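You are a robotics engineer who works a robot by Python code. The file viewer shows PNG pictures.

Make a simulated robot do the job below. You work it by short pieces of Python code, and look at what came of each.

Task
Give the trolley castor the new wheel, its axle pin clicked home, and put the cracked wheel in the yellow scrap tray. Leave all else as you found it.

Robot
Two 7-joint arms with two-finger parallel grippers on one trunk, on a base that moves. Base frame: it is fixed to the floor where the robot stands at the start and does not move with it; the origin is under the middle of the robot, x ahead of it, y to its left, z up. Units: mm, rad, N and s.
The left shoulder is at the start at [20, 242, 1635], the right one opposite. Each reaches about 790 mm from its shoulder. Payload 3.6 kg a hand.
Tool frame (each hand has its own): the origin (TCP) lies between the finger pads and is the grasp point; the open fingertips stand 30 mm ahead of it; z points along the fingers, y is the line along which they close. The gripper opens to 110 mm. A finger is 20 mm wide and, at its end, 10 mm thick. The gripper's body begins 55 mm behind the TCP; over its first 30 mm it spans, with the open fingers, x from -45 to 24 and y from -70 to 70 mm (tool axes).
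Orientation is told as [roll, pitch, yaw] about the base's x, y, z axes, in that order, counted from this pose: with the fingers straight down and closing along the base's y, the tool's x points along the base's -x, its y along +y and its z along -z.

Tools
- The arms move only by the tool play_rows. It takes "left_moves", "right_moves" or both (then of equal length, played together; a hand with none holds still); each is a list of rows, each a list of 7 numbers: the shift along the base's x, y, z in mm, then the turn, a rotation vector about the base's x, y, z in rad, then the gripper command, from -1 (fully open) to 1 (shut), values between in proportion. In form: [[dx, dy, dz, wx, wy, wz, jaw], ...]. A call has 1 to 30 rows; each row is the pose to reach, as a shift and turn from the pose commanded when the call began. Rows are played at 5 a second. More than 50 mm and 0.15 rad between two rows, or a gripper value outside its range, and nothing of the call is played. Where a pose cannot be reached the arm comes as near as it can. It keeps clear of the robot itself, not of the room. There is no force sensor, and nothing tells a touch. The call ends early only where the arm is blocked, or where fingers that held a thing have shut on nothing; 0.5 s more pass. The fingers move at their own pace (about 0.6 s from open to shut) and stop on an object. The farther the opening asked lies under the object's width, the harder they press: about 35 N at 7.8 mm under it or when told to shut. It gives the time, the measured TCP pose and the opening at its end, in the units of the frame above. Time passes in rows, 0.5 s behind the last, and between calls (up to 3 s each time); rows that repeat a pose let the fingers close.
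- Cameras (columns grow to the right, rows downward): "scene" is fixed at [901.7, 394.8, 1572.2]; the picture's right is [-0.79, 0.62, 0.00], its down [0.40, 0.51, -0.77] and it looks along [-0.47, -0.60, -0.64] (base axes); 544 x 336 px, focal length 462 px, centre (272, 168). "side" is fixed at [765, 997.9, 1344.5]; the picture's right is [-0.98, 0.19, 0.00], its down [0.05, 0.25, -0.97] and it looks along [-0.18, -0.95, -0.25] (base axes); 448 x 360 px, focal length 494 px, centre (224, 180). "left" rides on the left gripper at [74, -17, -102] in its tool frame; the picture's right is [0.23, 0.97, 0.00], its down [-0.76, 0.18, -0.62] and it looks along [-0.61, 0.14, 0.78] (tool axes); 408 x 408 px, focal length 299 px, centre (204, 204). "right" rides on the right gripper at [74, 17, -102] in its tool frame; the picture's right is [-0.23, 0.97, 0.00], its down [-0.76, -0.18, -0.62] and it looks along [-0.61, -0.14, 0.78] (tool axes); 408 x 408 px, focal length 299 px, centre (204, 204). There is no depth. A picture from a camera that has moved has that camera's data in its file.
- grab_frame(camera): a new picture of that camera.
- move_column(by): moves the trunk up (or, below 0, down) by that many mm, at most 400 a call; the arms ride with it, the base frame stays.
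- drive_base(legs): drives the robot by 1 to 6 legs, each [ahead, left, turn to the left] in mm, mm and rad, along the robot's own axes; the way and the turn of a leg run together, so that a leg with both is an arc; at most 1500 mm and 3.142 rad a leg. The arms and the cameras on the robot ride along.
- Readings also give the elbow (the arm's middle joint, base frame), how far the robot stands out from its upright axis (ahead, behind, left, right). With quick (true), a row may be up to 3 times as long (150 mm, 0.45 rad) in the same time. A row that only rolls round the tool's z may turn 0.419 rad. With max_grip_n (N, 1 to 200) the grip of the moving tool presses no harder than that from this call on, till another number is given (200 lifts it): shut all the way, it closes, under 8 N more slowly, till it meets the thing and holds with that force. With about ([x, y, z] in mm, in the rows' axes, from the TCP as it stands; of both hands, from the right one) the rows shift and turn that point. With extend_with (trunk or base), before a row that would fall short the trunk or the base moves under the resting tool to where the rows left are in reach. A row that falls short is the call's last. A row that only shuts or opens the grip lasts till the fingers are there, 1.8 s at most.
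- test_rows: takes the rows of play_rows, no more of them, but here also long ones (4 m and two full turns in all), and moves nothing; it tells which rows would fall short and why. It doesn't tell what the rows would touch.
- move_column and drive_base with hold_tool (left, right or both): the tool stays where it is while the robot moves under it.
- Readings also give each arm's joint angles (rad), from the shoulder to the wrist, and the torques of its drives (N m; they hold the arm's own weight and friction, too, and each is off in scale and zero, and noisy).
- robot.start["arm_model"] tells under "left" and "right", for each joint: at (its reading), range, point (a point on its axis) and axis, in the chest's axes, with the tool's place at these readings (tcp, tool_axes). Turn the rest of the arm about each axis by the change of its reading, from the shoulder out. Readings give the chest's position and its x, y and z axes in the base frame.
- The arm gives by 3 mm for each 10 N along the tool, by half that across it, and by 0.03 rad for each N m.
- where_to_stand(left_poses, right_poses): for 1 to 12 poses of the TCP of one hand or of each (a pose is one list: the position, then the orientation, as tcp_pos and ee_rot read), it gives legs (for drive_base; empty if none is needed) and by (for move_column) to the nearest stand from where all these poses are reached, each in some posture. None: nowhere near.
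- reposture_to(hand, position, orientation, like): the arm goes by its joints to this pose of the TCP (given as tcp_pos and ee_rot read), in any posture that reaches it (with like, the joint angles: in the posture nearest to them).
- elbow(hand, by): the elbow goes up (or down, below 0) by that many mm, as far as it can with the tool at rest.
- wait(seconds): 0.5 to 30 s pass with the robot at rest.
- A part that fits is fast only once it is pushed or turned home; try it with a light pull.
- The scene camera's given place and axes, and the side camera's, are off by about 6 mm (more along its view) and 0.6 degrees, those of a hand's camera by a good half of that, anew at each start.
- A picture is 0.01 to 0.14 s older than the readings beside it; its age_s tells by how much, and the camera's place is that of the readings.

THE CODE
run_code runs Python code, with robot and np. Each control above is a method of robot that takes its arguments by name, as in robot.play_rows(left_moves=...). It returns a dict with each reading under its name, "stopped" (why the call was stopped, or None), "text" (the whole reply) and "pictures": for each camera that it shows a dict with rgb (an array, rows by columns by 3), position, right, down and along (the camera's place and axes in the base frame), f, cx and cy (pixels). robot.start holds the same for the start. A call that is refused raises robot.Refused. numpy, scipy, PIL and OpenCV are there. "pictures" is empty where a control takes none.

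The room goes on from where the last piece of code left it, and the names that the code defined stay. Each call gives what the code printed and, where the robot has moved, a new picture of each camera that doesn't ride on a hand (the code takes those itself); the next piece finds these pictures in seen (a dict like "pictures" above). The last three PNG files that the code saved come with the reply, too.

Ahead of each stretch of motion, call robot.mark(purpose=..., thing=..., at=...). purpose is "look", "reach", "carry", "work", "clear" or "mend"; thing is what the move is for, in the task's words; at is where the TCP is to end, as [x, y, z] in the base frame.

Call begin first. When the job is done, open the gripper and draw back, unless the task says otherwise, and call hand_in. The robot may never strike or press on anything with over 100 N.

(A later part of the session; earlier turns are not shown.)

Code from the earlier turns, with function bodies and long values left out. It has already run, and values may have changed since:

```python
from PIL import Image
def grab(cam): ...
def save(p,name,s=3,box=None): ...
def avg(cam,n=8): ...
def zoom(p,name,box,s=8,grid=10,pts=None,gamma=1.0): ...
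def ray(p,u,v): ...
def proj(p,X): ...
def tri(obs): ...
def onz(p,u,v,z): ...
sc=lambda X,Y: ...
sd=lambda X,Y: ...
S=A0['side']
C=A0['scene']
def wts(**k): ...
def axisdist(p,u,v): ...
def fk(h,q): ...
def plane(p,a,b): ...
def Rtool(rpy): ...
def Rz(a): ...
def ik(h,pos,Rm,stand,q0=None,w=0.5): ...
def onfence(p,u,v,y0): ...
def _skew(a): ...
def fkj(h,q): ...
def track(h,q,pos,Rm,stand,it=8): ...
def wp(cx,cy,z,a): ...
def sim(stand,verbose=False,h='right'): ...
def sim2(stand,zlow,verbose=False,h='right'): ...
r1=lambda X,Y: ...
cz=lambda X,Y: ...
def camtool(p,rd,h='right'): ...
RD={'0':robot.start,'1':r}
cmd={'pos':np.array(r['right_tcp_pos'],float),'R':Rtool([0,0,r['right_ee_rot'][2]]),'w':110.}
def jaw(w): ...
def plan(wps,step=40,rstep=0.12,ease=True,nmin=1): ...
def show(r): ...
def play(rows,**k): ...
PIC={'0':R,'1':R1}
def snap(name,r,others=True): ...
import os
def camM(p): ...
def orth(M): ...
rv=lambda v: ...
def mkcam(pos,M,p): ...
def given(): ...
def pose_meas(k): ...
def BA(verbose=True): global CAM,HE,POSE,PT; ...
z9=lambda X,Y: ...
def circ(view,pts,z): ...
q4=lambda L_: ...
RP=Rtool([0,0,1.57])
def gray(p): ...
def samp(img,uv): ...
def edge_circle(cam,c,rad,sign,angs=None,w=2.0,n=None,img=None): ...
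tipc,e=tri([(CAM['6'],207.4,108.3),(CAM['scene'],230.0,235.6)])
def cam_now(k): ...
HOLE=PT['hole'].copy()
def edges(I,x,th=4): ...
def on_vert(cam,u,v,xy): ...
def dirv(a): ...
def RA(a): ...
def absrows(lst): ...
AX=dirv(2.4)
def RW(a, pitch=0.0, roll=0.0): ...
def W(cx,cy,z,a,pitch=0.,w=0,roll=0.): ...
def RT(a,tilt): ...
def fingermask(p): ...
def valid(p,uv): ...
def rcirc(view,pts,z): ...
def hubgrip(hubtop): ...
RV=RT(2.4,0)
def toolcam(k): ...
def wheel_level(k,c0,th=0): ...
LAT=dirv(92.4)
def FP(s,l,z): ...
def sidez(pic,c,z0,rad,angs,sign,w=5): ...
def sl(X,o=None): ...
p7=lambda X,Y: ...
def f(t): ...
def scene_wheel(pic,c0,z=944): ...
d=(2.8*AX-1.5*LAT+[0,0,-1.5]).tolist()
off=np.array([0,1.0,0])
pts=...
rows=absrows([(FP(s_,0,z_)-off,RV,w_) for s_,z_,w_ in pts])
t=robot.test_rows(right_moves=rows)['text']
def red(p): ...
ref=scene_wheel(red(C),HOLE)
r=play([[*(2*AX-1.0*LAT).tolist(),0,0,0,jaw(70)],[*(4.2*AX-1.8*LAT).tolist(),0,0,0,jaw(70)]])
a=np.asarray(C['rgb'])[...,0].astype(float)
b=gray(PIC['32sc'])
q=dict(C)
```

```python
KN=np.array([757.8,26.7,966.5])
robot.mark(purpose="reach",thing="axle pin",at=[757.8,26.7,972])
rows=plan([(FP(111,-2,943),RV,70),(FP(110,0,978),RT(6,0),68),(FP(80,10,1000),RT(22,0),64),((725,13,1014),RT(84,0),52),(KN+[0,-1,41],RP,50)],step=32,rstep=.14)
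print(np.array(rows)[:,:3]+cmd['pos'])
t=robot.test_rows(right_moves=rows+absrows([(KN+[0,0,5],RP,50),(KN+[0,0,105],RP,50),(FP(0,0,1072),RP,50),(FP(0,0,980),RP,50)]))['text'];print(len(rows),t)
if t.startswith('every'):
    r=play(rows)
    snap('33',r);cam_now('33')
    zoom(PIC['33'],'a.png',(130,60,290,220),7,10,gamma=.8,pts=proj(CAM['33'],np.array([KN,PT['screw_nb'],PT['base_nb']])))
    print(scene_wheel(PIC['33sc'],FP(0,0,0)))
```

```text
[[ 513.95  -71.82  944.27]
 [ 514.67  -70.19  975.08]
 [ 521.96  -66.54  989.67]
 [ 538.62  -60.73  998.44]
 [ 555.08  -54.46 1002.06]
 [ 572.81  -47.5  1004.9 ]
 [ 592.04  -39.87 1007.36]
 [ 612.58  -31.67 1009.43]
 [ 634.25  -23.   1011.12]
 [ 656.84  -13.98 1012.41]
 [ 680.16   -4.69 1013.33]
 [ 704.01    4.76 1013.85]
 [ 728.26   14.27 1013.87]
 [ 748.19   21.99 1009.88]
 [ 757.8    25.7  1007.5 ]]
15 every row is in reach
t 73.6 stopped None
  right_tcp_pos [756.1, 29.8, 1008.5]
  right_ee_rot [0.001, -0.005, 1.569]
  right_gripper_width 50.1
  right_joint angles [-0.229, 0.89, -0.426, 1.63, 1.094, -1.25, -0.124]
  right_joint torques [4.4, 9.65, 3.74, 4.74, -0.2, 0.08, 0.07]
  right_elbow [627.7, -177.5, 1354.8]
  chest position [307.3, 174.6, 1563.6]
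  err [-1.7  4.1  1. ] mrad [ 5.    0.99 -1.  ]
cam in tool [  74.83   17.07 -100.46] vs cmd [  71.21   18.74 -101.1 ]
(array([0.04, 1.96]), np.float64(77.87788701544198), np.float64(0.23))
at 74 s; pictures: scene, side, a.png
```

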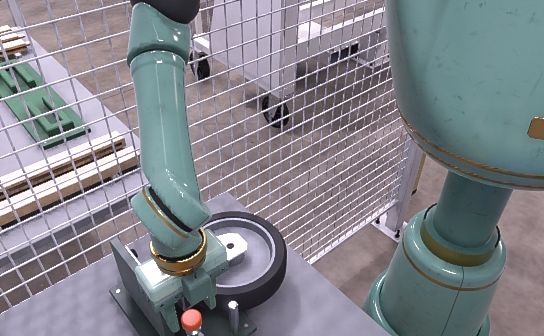

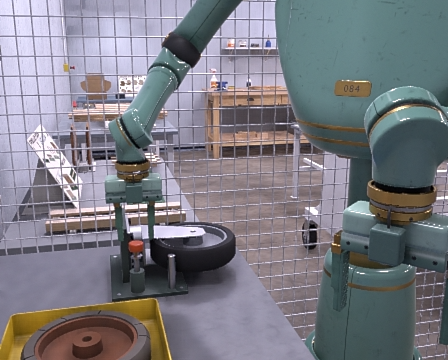

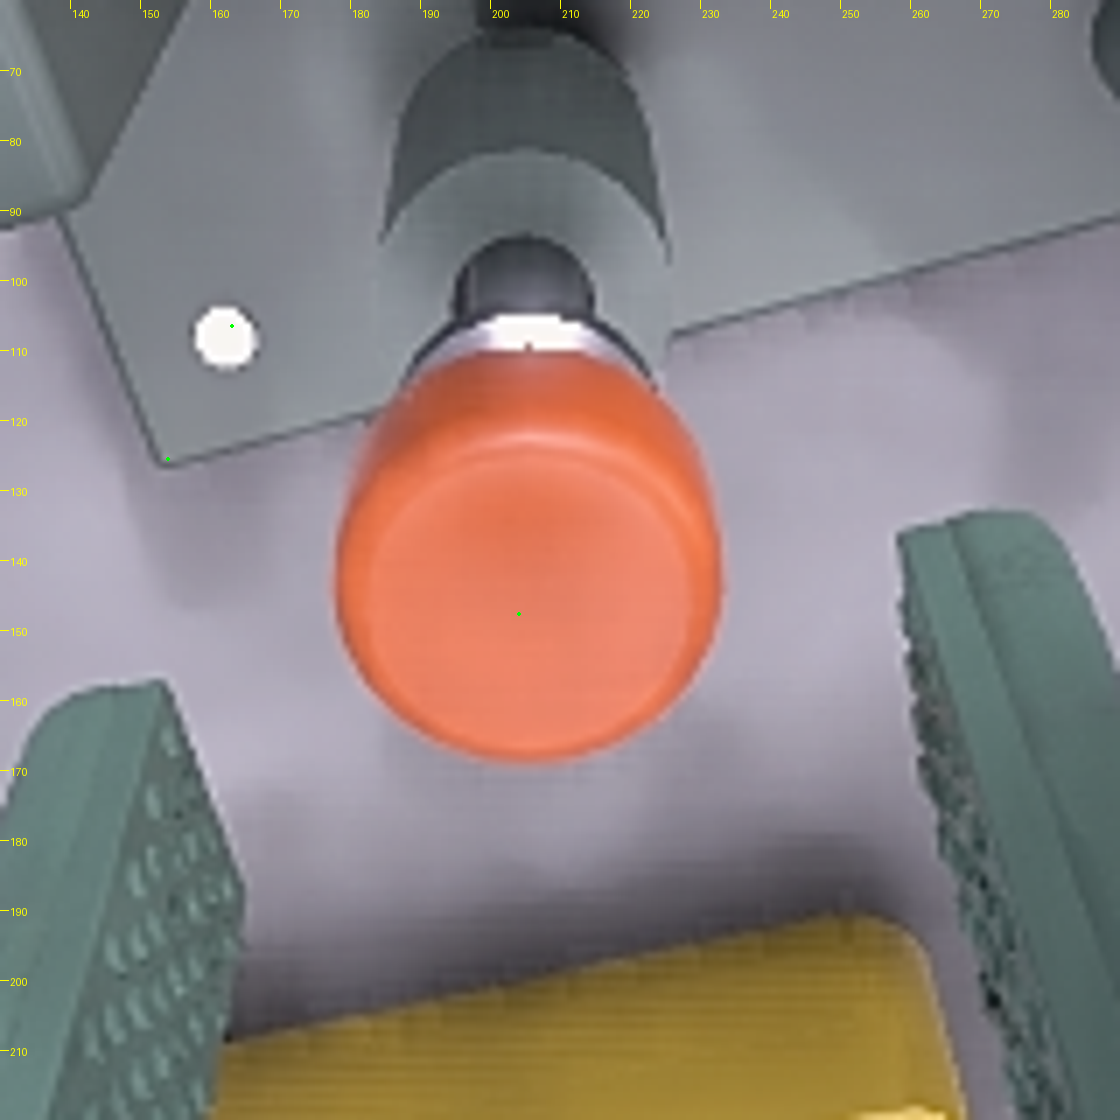

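```python
k=circ('33',[(130+u/7,60+v/7) for u,v in [(334,580),(375,698),(528,765),(682,698),(722,580)]],964.5);print(k,POSE['33'][0])
d=np.r_[k[0][:2]-POSE['33'][0][:2],-36]+[-.3,0,0];print(d)
rows=plan([(cmd['pos']+d,RP,40)],step=15)
rows+=[rows[-1][:6]+[1.0]]*2
r=play(rows)
snap('34',r,False);cam_now('34')
if 26<r['right_gripper_width']<31:
    robot.mark(purpose="carry",thing="axle pin",at=[float(HOLE[0]),float(HOLE[1]),987])
    p0=cmd['pos'].copy();tg=p0+np.r_[HOLE[:2]-PT['holder'][:2],0]+[0,0,99]
    rows=plan([(p0+[0,0,50],RP,0),(p0+[-8,-5,84],RP,0),(p0+[-42,-28,104],RP,0),(tg+[18,12,5],RP,0),(tg,RP,0)],step=24)
    print(np.array(rows)[:,:3]+cmd['pos'])
    r=play(rows)
    snap('35',r);cam_now('35')
    zoom(PIC['35'],'a.png',(160,70,260,220),8,10,gamma=.8)
    zoom(PIC['35sc'],'b.png',(200,180,260,260),15,5)
    zoom(PIC['35sd'],'c.png',(165,170,225,245),14,5)
    a=gray(PIC['6'])[70:220,160:260];b=gray(PIC['35'])[70:220,160:260]
```

```text
(array([757.11,  26.78,  14.83]), np.float64(0.05)) [ 756.14   29.42 1008.45]
[  0.67  -2.64 -36.  ]
t 75.5 stopped None
  right_tcp_pos [758.0, 25.5, 971.5]
  right_ee_rot [0.002, -0.004, 1.569]
  right_gripper_width 28.6
  right_joint angles [-0.18, 0.81, -0.461, 1.464, 1.049, -1.159, -0.236]
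  right_joint torques [4.9, 8.73, 3.06, 4.06, -0.09, 0.2, 0.02]
  right_elbow [623.5, -160.9, 1338.2]
  chest position [307.3, 174.8, 1563.6]
  err [-0.47  2.44  0.  ] mrad [ 4.    1.99 -1.  ]
cam in tool [  74.63   16.87 -100.77] vs cmd [  72.57   17.21 -100.5 ]
[[ 758.47   23.06  983.02]
 [ 758.47   23.06 1005.73]
 [ 758.07   22.81 1028.38]
 [ 752.46   19.32 1051.25]
 [ 740.84   11.66 1065.71]
 [ 721.55   -1.46 1074.93]
 [ 703.44  -13.97 1075.5 ]
 [ 684.86  -27.06 1075.5 ]
 [ 665.97  -40.37 1075.5 ]
 [ 647.21  -53.37 1075.5 ]
 [ 633.39  -62.64 1072.85]
 [ 626.97  -66.89 1070.5 ]]
t 78.4 stopped None
  right_tcp_pos [626.7, -66.9, 1072.5]
  right_ee_rot [0.002, -0.004, 1.569]
  right_gripper_width 28.6
  right_joint angles [-1.04, 1.159, -0.126, 2.136, 0.75, -0.983, 0.229]
  right_joint torques [-1.86, 5.88, 2.13, 4.59, -0.22, 0.24, 0.05]
  right_elbow [606.5, -262.0, 1474.1]
  chest position [307.4, 174.7, 1563.7]
  err [-0.27 -0.01  2.  ] mrad [ 4.    1.99 -1.  ]
cam in tool [  74.22   15.97 -101.77] vs cmd [  74.63   16.11 -103.5 ]
at 78 s; pictures: scene, side, a.png, b.png, c.png
```

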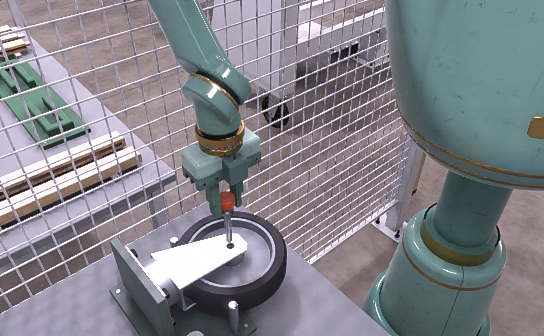

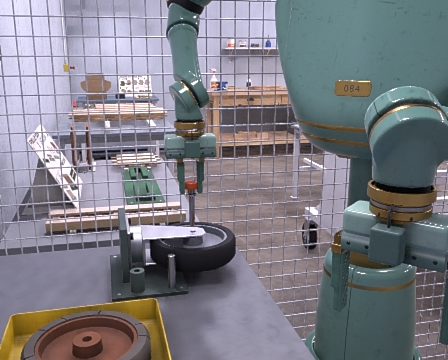

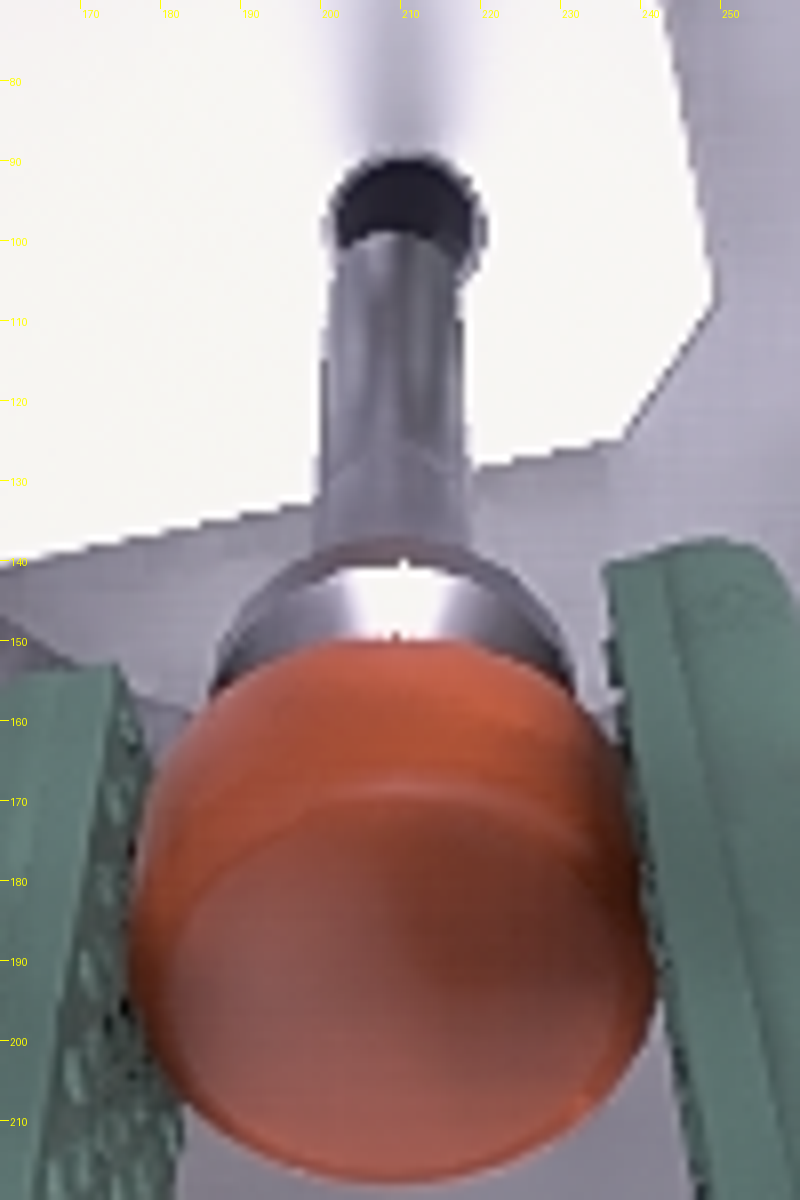

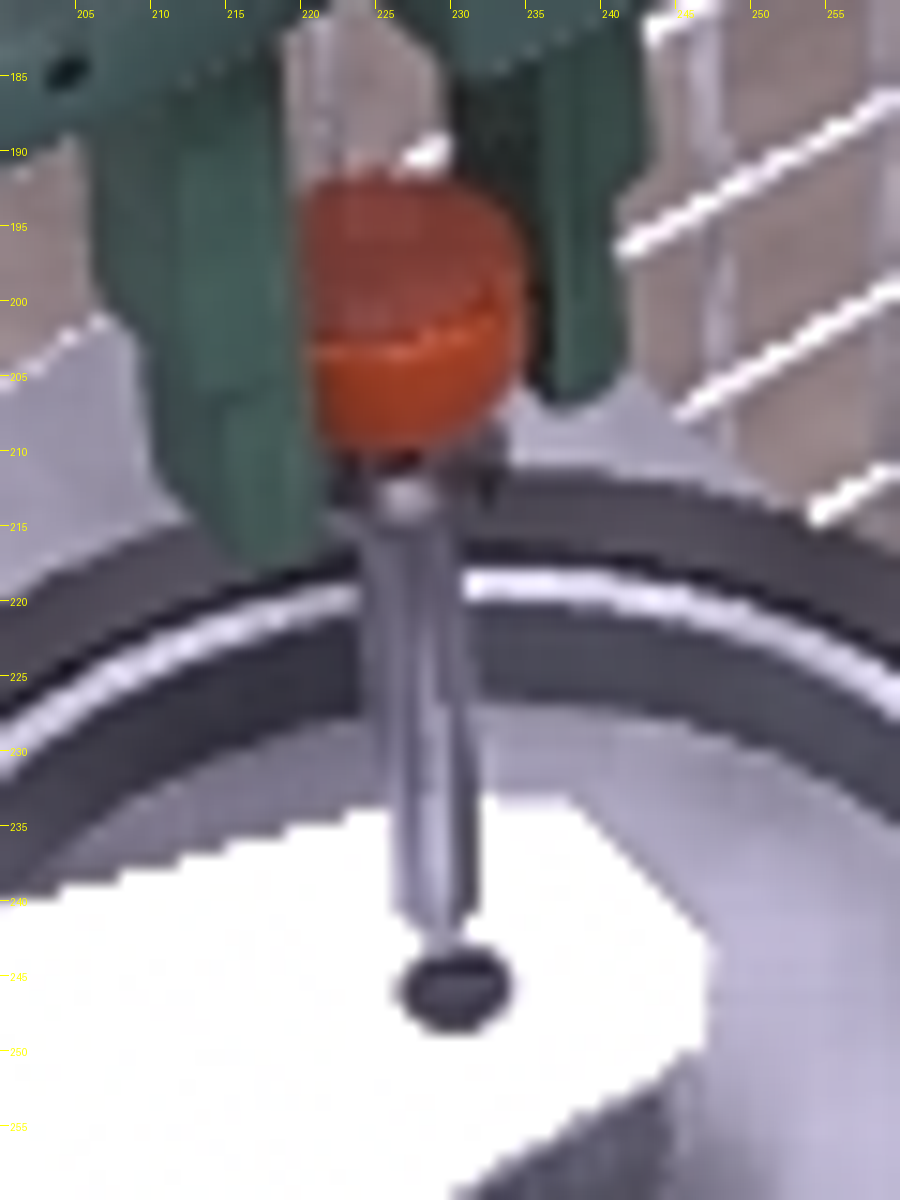

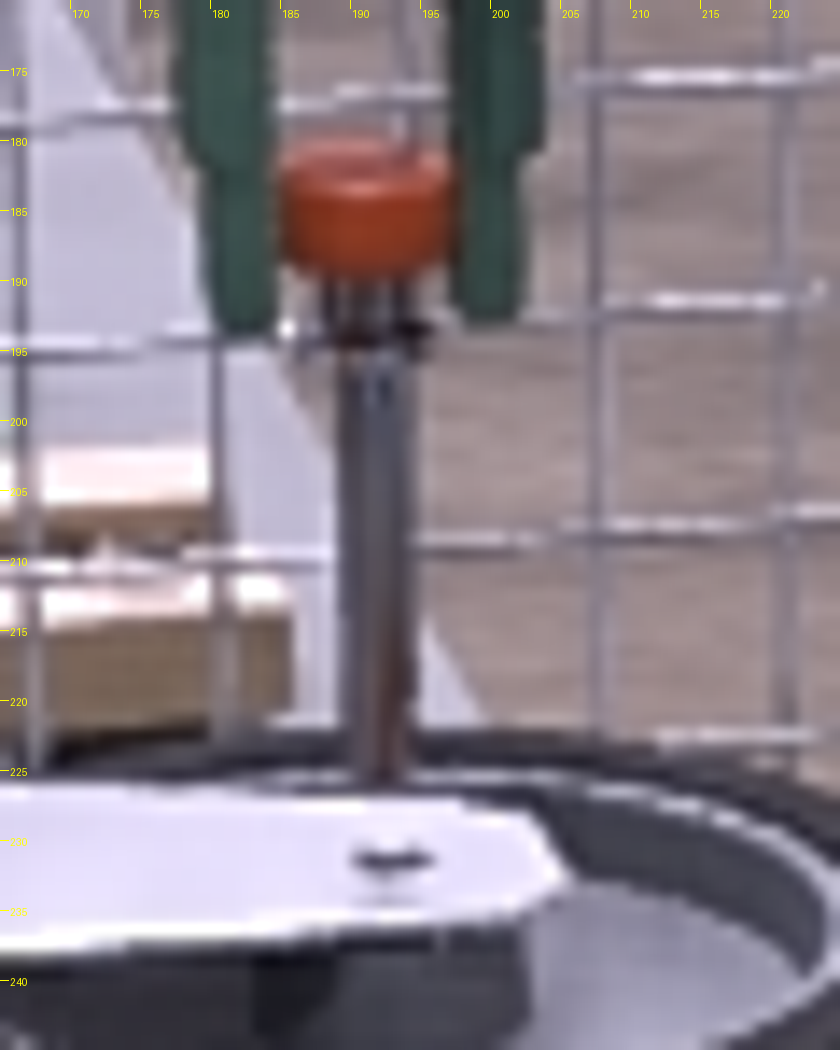

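```python
c35=CAM['35'];h=onz(c35,210.5,98.5,950.1);print('hole seen',h,HOLE)
c35b=dict(c35);c35b['position']=c35['position']+(HOLE-h)
tip,e=tri([(c35b,209.3,107.2),(CAM['scene'],229.0,240.0)]);print('tip',tip,e,tip-HOLE)
CAM['35b']=c35b
zk=tip[2]+101-2
kn=circ('35b',[(160+u/8,70+v/8) for u,v in [(128,965),(200,1115),(400,1185),(600,1105),(660,965)]],zk);print('knob',kn)
kn6=circ('6',q4([(703,740),(738,820),(835,857),(930,820),(966,740)]),978+99);print('knob before',kn6,tipc)
print(wheel_level('35',[HOLE[0],HOLE[1]+1,946]),h)
```

```text
hole seen [625.01 -66.48 950.1 ] [624.76 -65.24 950.03]
tip [626.25 -65.37 966.58] [0.4, 0.4] [ 1.49 -0.13 16.55]
knob (array([627.26, -63.87,  14.87]), np.float64(0.12))
knob before (array([624.51, -65.13,  14.54]), np.float64(0.22)) [624.49 -64.13 978.02]
(array([624.97, -66.35, 946.72]), 78, np.float64(0.15029532707152526)) [625.01 -66.48 950.1 ]
at 78 s; pictures: none, as the robot has not moved
```

```python
robot.mark(purpose="work",thing="axle pin",at=[float(HOLE[0]),float(HOLE[1]),987])
w=[0.017,-0.009,0]
rows=[[-1.7,-1.1,-3,*[x*.7 for x in w],1]]+[[-2.4,-1.6,z_,*w,1] for z_ in (-8,-15,-25,-38,-52,-63,-71,-77,-82,-86,-88.2)]
r=play(rows)
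snap('36',r);cam_now('36')
def knobpos(pic,box):
    a=np.asarray(pic['rgb']).astype(float)[box[1]:box[3],box[0]:box[2]]
    m=np.clip((a[...,0]-a[...,2]-35)/30,0,1);yy,xx=np.mgrid[:m.shape[0],:m.shape[1]]
    return np.array([(m*xx).sum(),(m*yy).sum()])/m.sum()+box[:2]+.5
def pair(pa,pb,box,s,name):
    zoom(pa,'t1.png',box,s,5);zoom(pb,'t2.png',box,s,5);i1=Image.open('t1.png').copy();i2=Image.open('t2.png').copy();os.remove('t1.png');os.remove('t2.png')
    im=Image.new('RGB',(2*i1.width+10,i1.height));im.paste(i1,(0,0));im.paste(i2,(i1.width+10,0));im.save(name)
pair(S,PIC['36sd'],(173,205,213,245),20,'a.png')
pair(C,PIC['36sc'],(210,220,250,260),20,'b.png')
pair(PIC['5'],PIC['36'],(165,90,265,220),8,'c.png')
```

```text
t 81.1 stopped None
  right_tcp_pos [624.2, -66.4, 985.6]
  right_ee_rot [-0.012, -0.02, 1.567]
  right_gripper_width 28.6
  right_joint angles [-0.737, 0.927, -0.367, 1.805, 0.679, -0.878, 0.012]
  right_joint torques [-6.25, 4.07, -1.49, 3.88, 0.52, 0.0, 0.02]
  right_elbow [568.8, -241.9, 1402.7]
  chest position [308.1, 175.2, 1562.7]
  err [-0.37  2.09  3.3 ] mrad [ 2.99 -3.02 -3.13]
cam in tool [ 73.78  15.21 -99.99] vs cmd [  71.89   16.1  -102.99]
at 81 s; pictures: scene, side, a.png, b.png, c.png
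```

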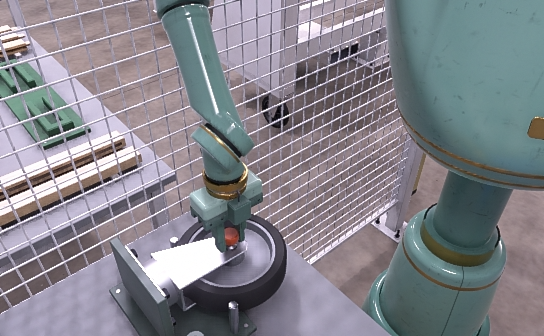

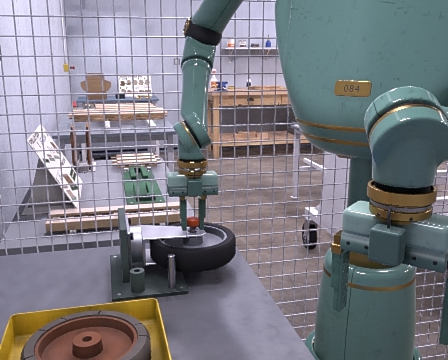

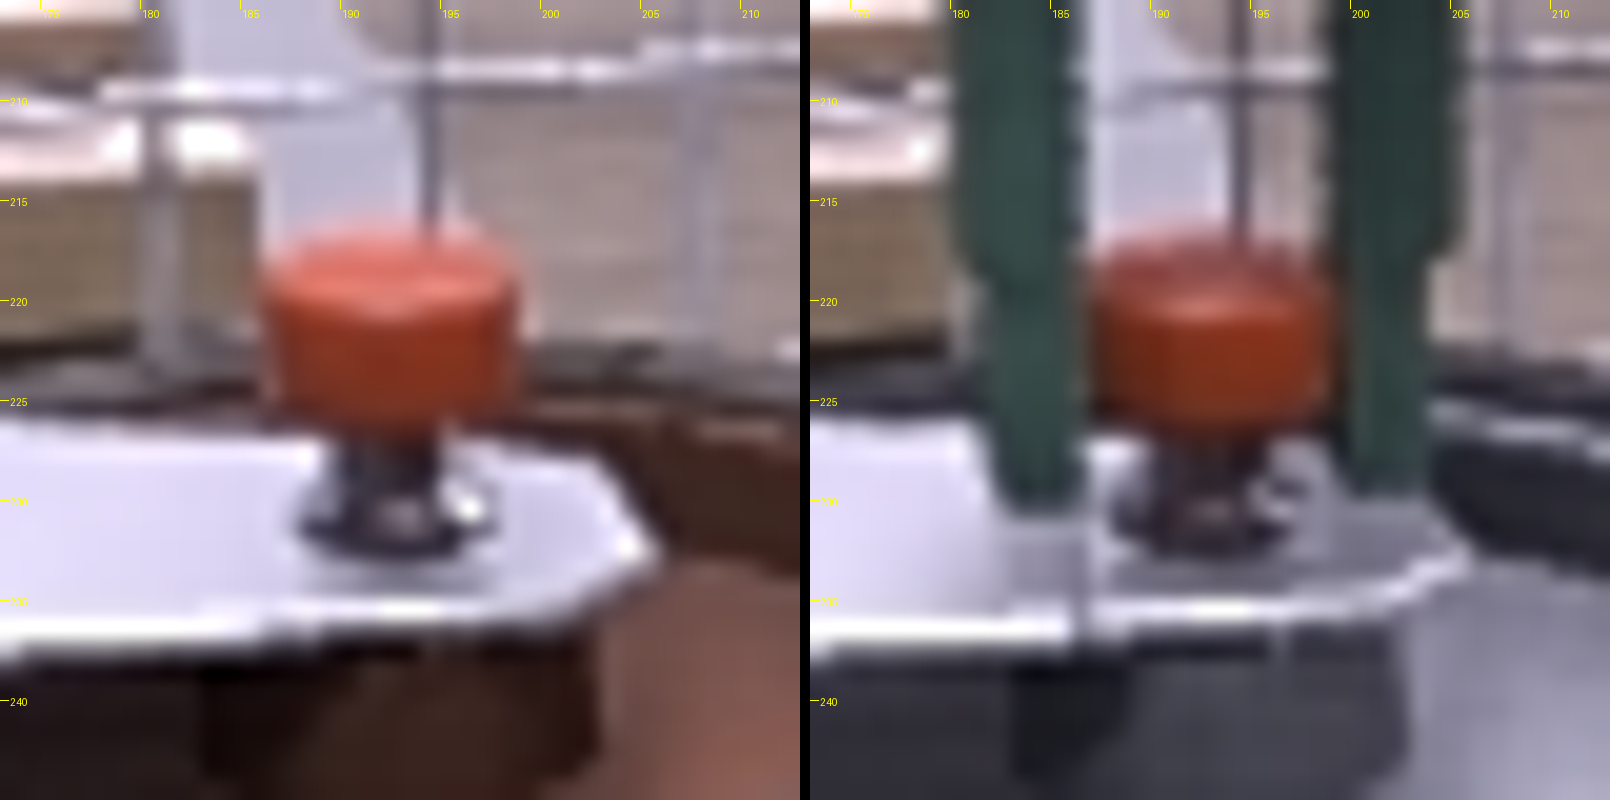

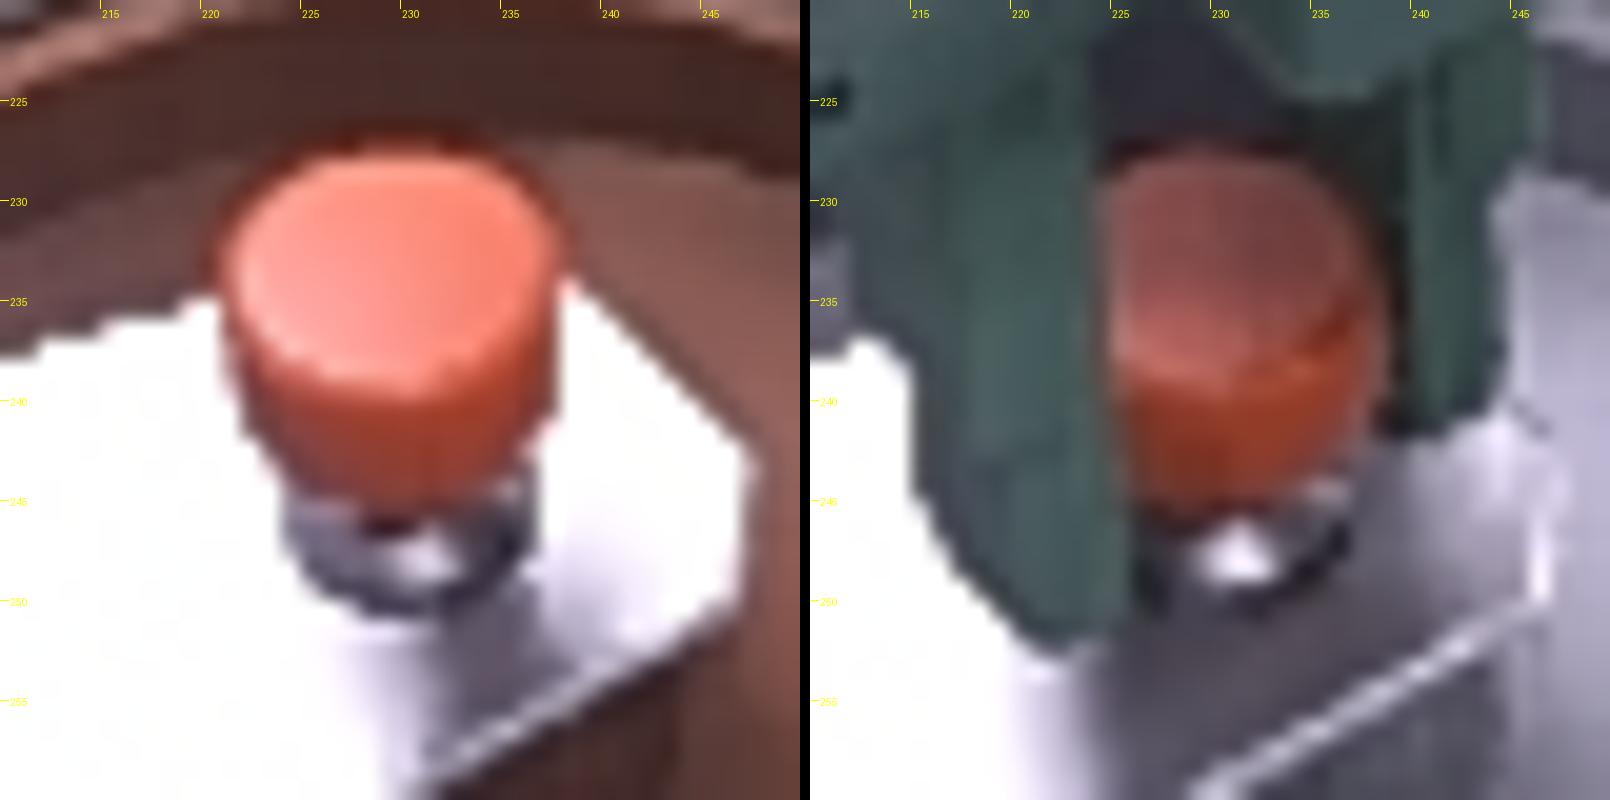

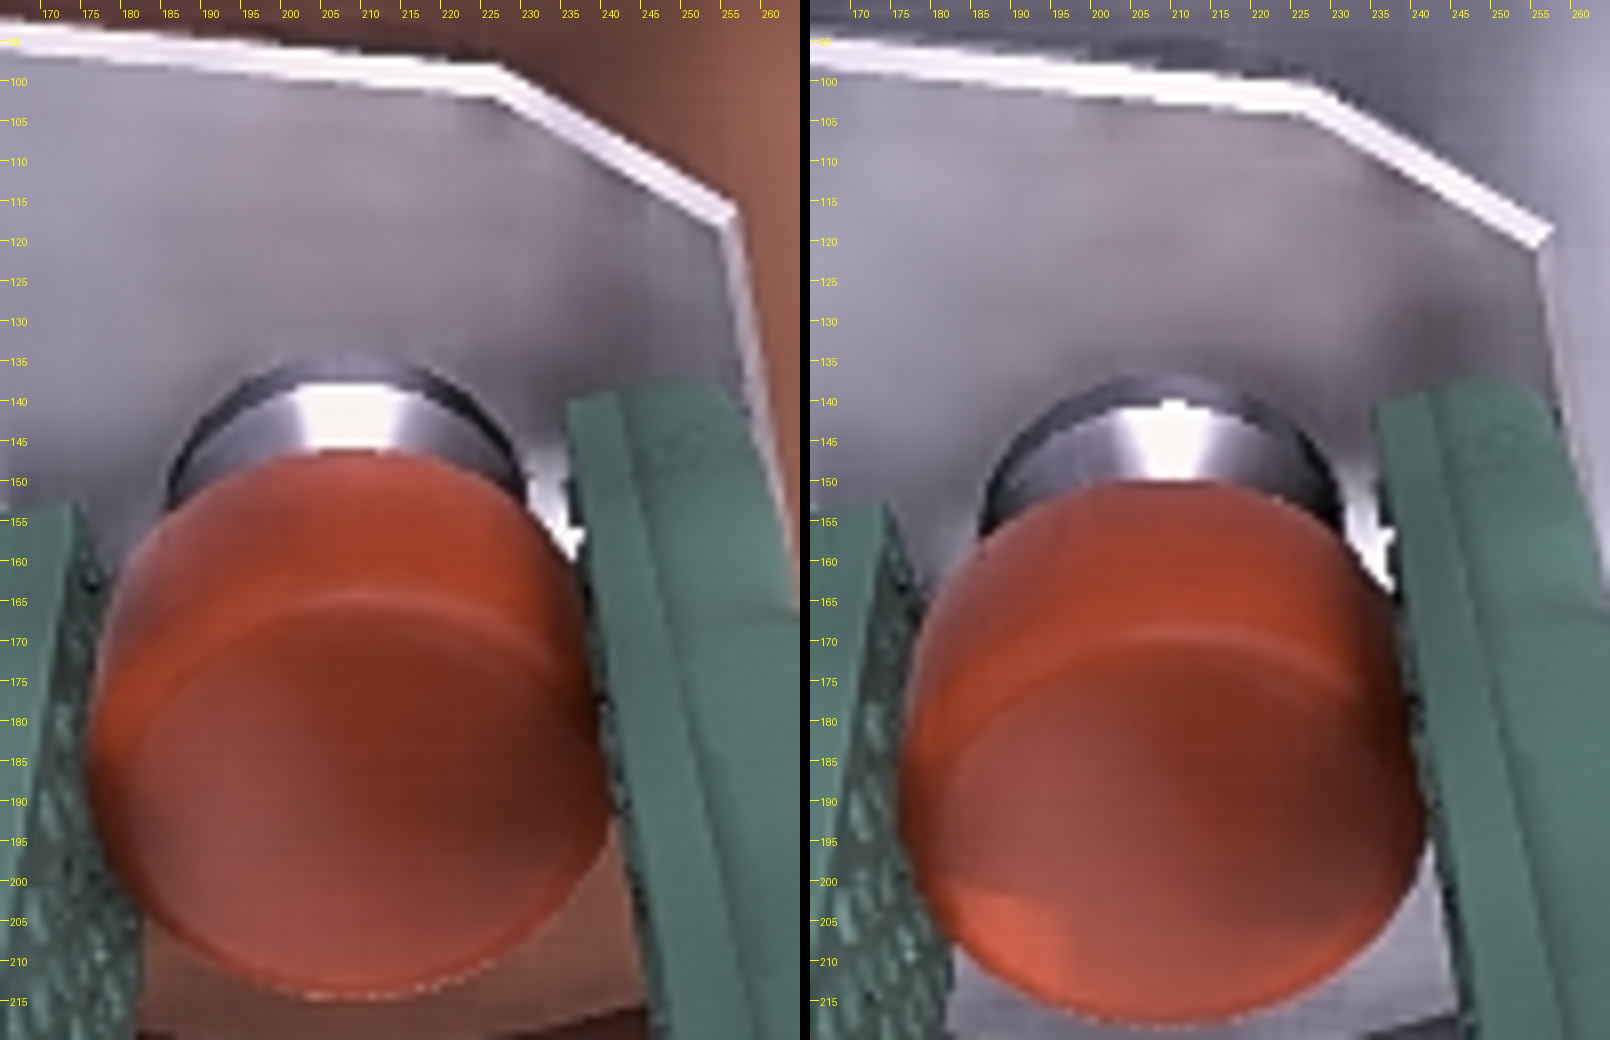

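```python
def Fz(r,base): 
    J=fkj('right',np.array(r['right_joint angles']))[3];d=np.array(r['right_joint torques'])-base['right_joint torques']
    return np.linalg.lstsq(J[:3].T/1000,d,rcond=None)[0]
print('force vs free',Fz(RD['36'],RD['35']))
r=play([[0,0,-2,0,0,0,1],[0,0,-3.5,0,0,0,1]]);snap('37',r);print(Fz(r,RD['35']))
r=play([[0,0,4,0,0,0,1],[0,0,7.5,0,0,0,1]]);snap('38',r);print(Fz(r,RD['35']))
pair(PIC['37sd'],PIC['38sd'],(173,205,213,245),20,'a.png')
pair(PIC['37'],PIC['38'],(165,90,265,220),8,'c.png')
for k in ['36','37','38']: print(k,knobpos(PIC[k+'sd'],(184,214,202,229)),knobpos(PIC[k],(170,140,250,225)))
```

```text
force vs free [-7.4   2.54 -0.81]
t 81.7 stopped None
  right_tcp_pos [624.2, -66.4, 985.6]
  right_ee_rot [-0.012, -0.02, 1.567]
  right_gripper_width 28.6
  right_joint angles [-0.731, 0.929, -0.368, 1.799, 0.682, -0.874, 0.009]
  right_joint torques [-5.2, 3.94, -1.91, 1.3, 0.35, 0.2, -0.04]
  right_elbow [569.1, -244.2, 1400.3]
  chest position [306.0, 174.6, 1562.4]
  err [-0.37  2.09  6.8 ] mrad [ 2.99 -3.02 -3.13]
cam in tool [ 73.88  15.21 -99.99] vs cmd [  71.93   16.06 -106.49]
[ -4.73   0.48 -15.07]
t 82.3 stopped None
  right_tcp_pos [624.2, -66.4, 985.6]
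  right_ee_rot [-0.012, -0.02, 1.567]
  right_gripper_width 28.6
  right_joint angles [-0.738, 0.927, -0.367, 1.806, 0.677, -0.878, 0.016]
  right_joint torques [-5.13, 6.2, -0.26, 4.38, 0.49, -0.28, -0.04]
  right_elbow [567.5, -244.6, 1398.5]
  chest position [308.0, 175.0, 1562.7]
  err [-0.37  2.09 -0.7 ] mrad [ 2.99 -3.02 -3.13]
cam in tool [ 73.88  15.11 -99.89] vs cmd [ 72.06  16.03 -98.89]
[-6.67  0.21  6.79]
36 [193.2  221.76] [207.76 184.99]
37 [193.08 221.88] [207.67 185.03]
38 [193.01 221.9 ] [207.66 185.09]
at 82 s; pictures: scene, side, a.png, c.png
```

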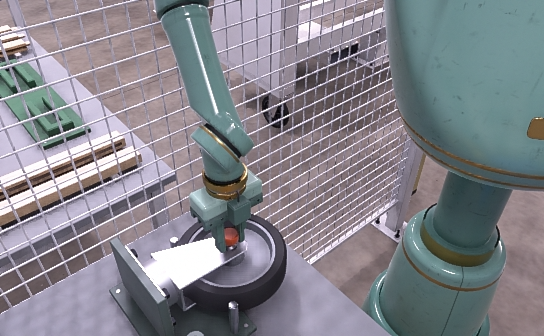

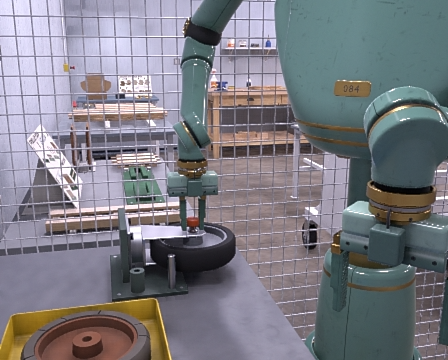

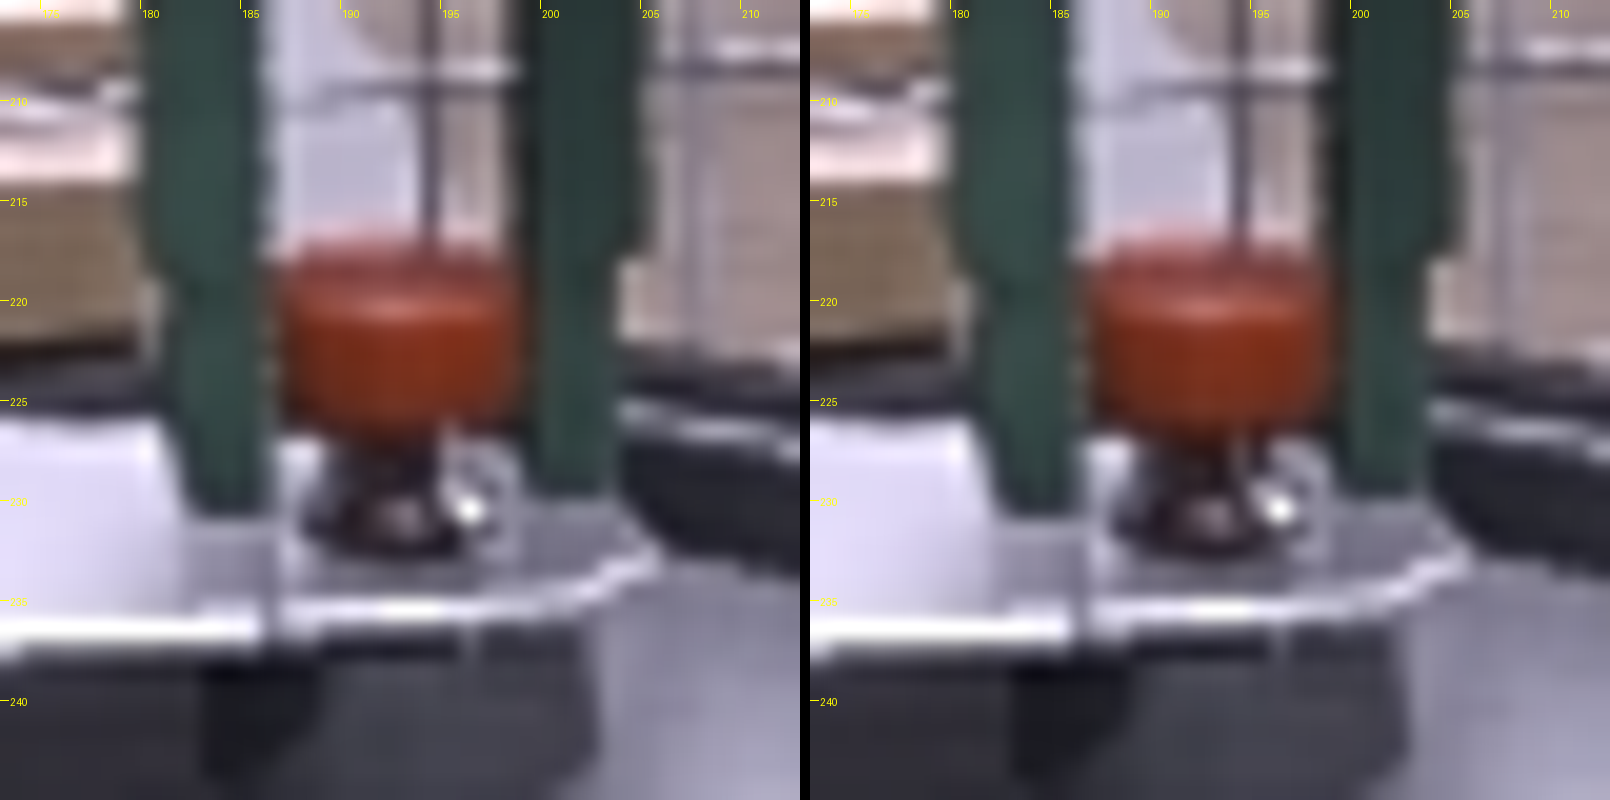

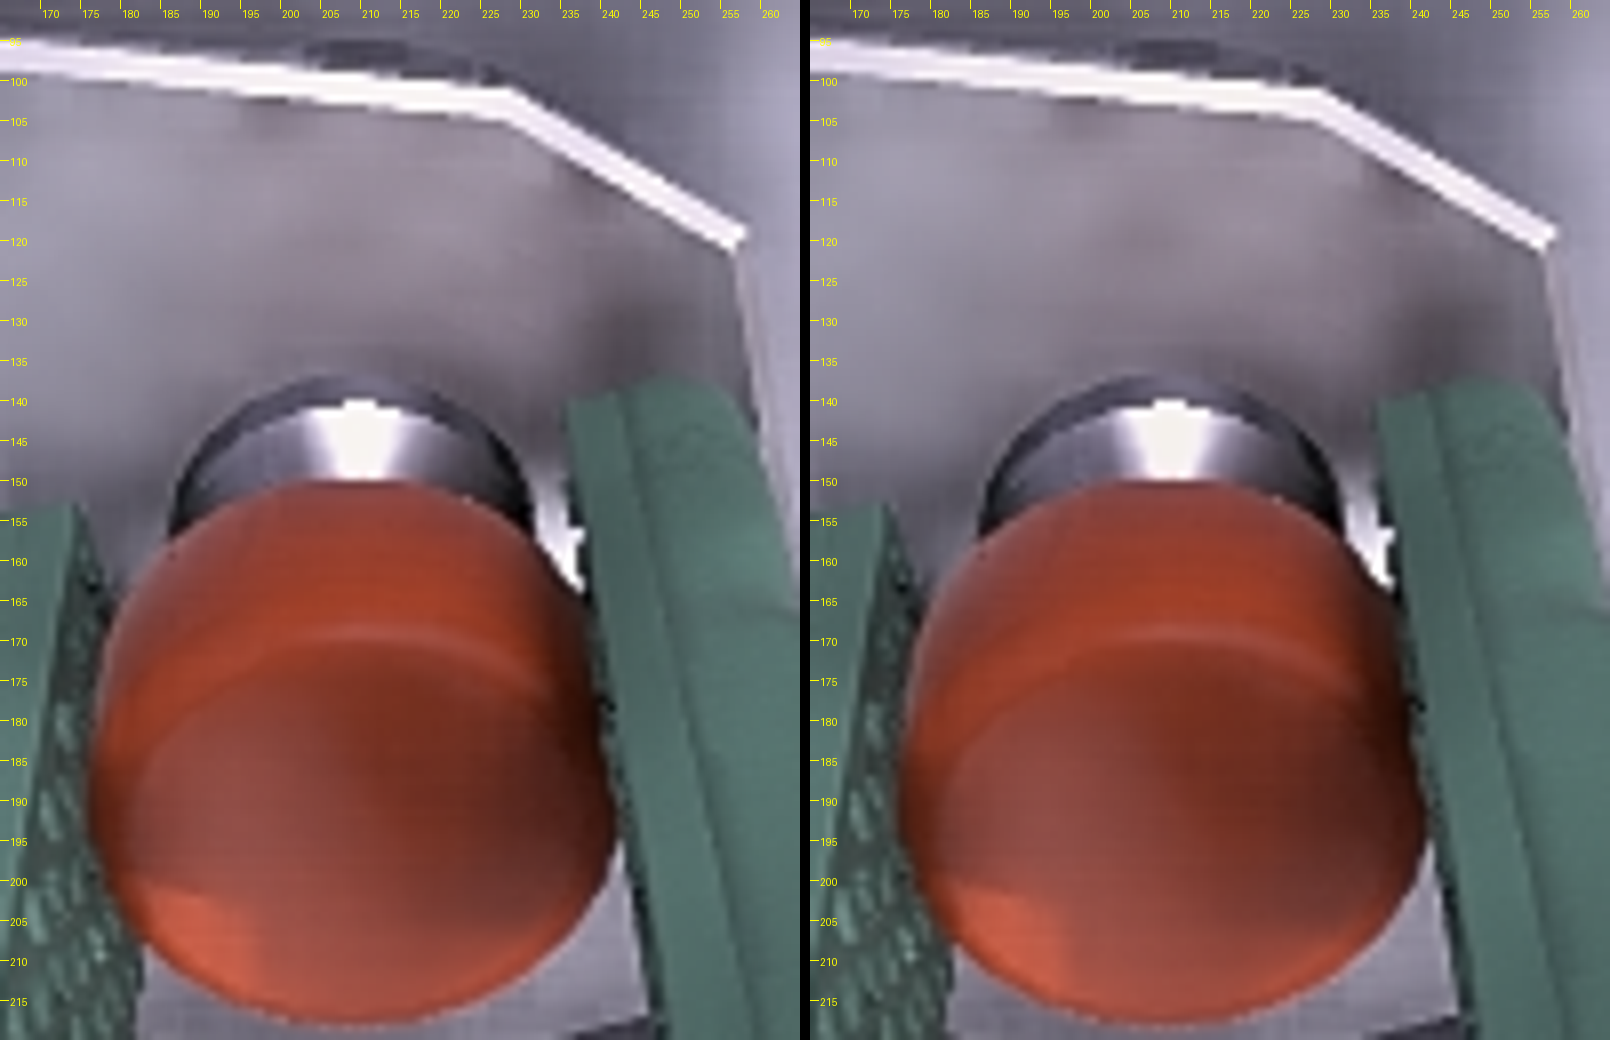

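```python
r=play([[0,0,1.3,0,0,0,1]]);snap('39',r);print(Fz(r,RD['35']))
def edge_v(pic):
    g=gray(pic)[92:112,170:220];G=-np.diff(g,axis=0);G=np.clip(G-15,0,None)
    return 92+1+np.mean((G*np.arange(len(G))[:,None]).sum(0)/G.sum(0))
for k in ['36','37','38','39']: print(k,knobpos(PIC[k+'sd'],(184,214,202,229)),knobpos(PIC[k],(170,140,250,225)),round(edge_v(PIC[k]),2))
pair(PIC['37sd'],PIC['39sd'],(173,205,213,245),20,'a.png')
pair(PIC['37'],PIC['39'],(165,90,265,220),8,'c.png')
```

```text
t 82.5 stopped None
  right_tcp_pos [624.2, -66.4, 985.6]
  right_ee_rot [-0.012, -0.02, 1.567]
  right_gripper_width 28.6
  right_joint angles [-0.737, 0.927, -0.367, 1.806, 0.677, -0.878, 0.016]
  right_joint torques [-7.14, 7.84, 0.08, 5.66, 0.5, -0.47, 0.05]
  right_elbow [567.5, -244.6, 1398.5]
  chest position [307.9, 174.9, 1562.8]
  err [-0.37  2.09 -2.  ] mrad [ 2.99 -3.02 -3.13]
cam in tool [ 73.98  15.21 -99.89] vs cmd [ 72.18  16.14 -97.59]
[-11.2   -0.86  22.73]
36 [193.2  221.76] [207.76 184.99] 101.25
37 [193.08 221.88] [207.67 185.03] 101.3
38 [193.01 221.9 ] [207.66 185.09] 101.32
39 [193.  221.9] [207.7  185.07] 101.32
at 83 s; pictures: scene, side, a.png, c.png
```

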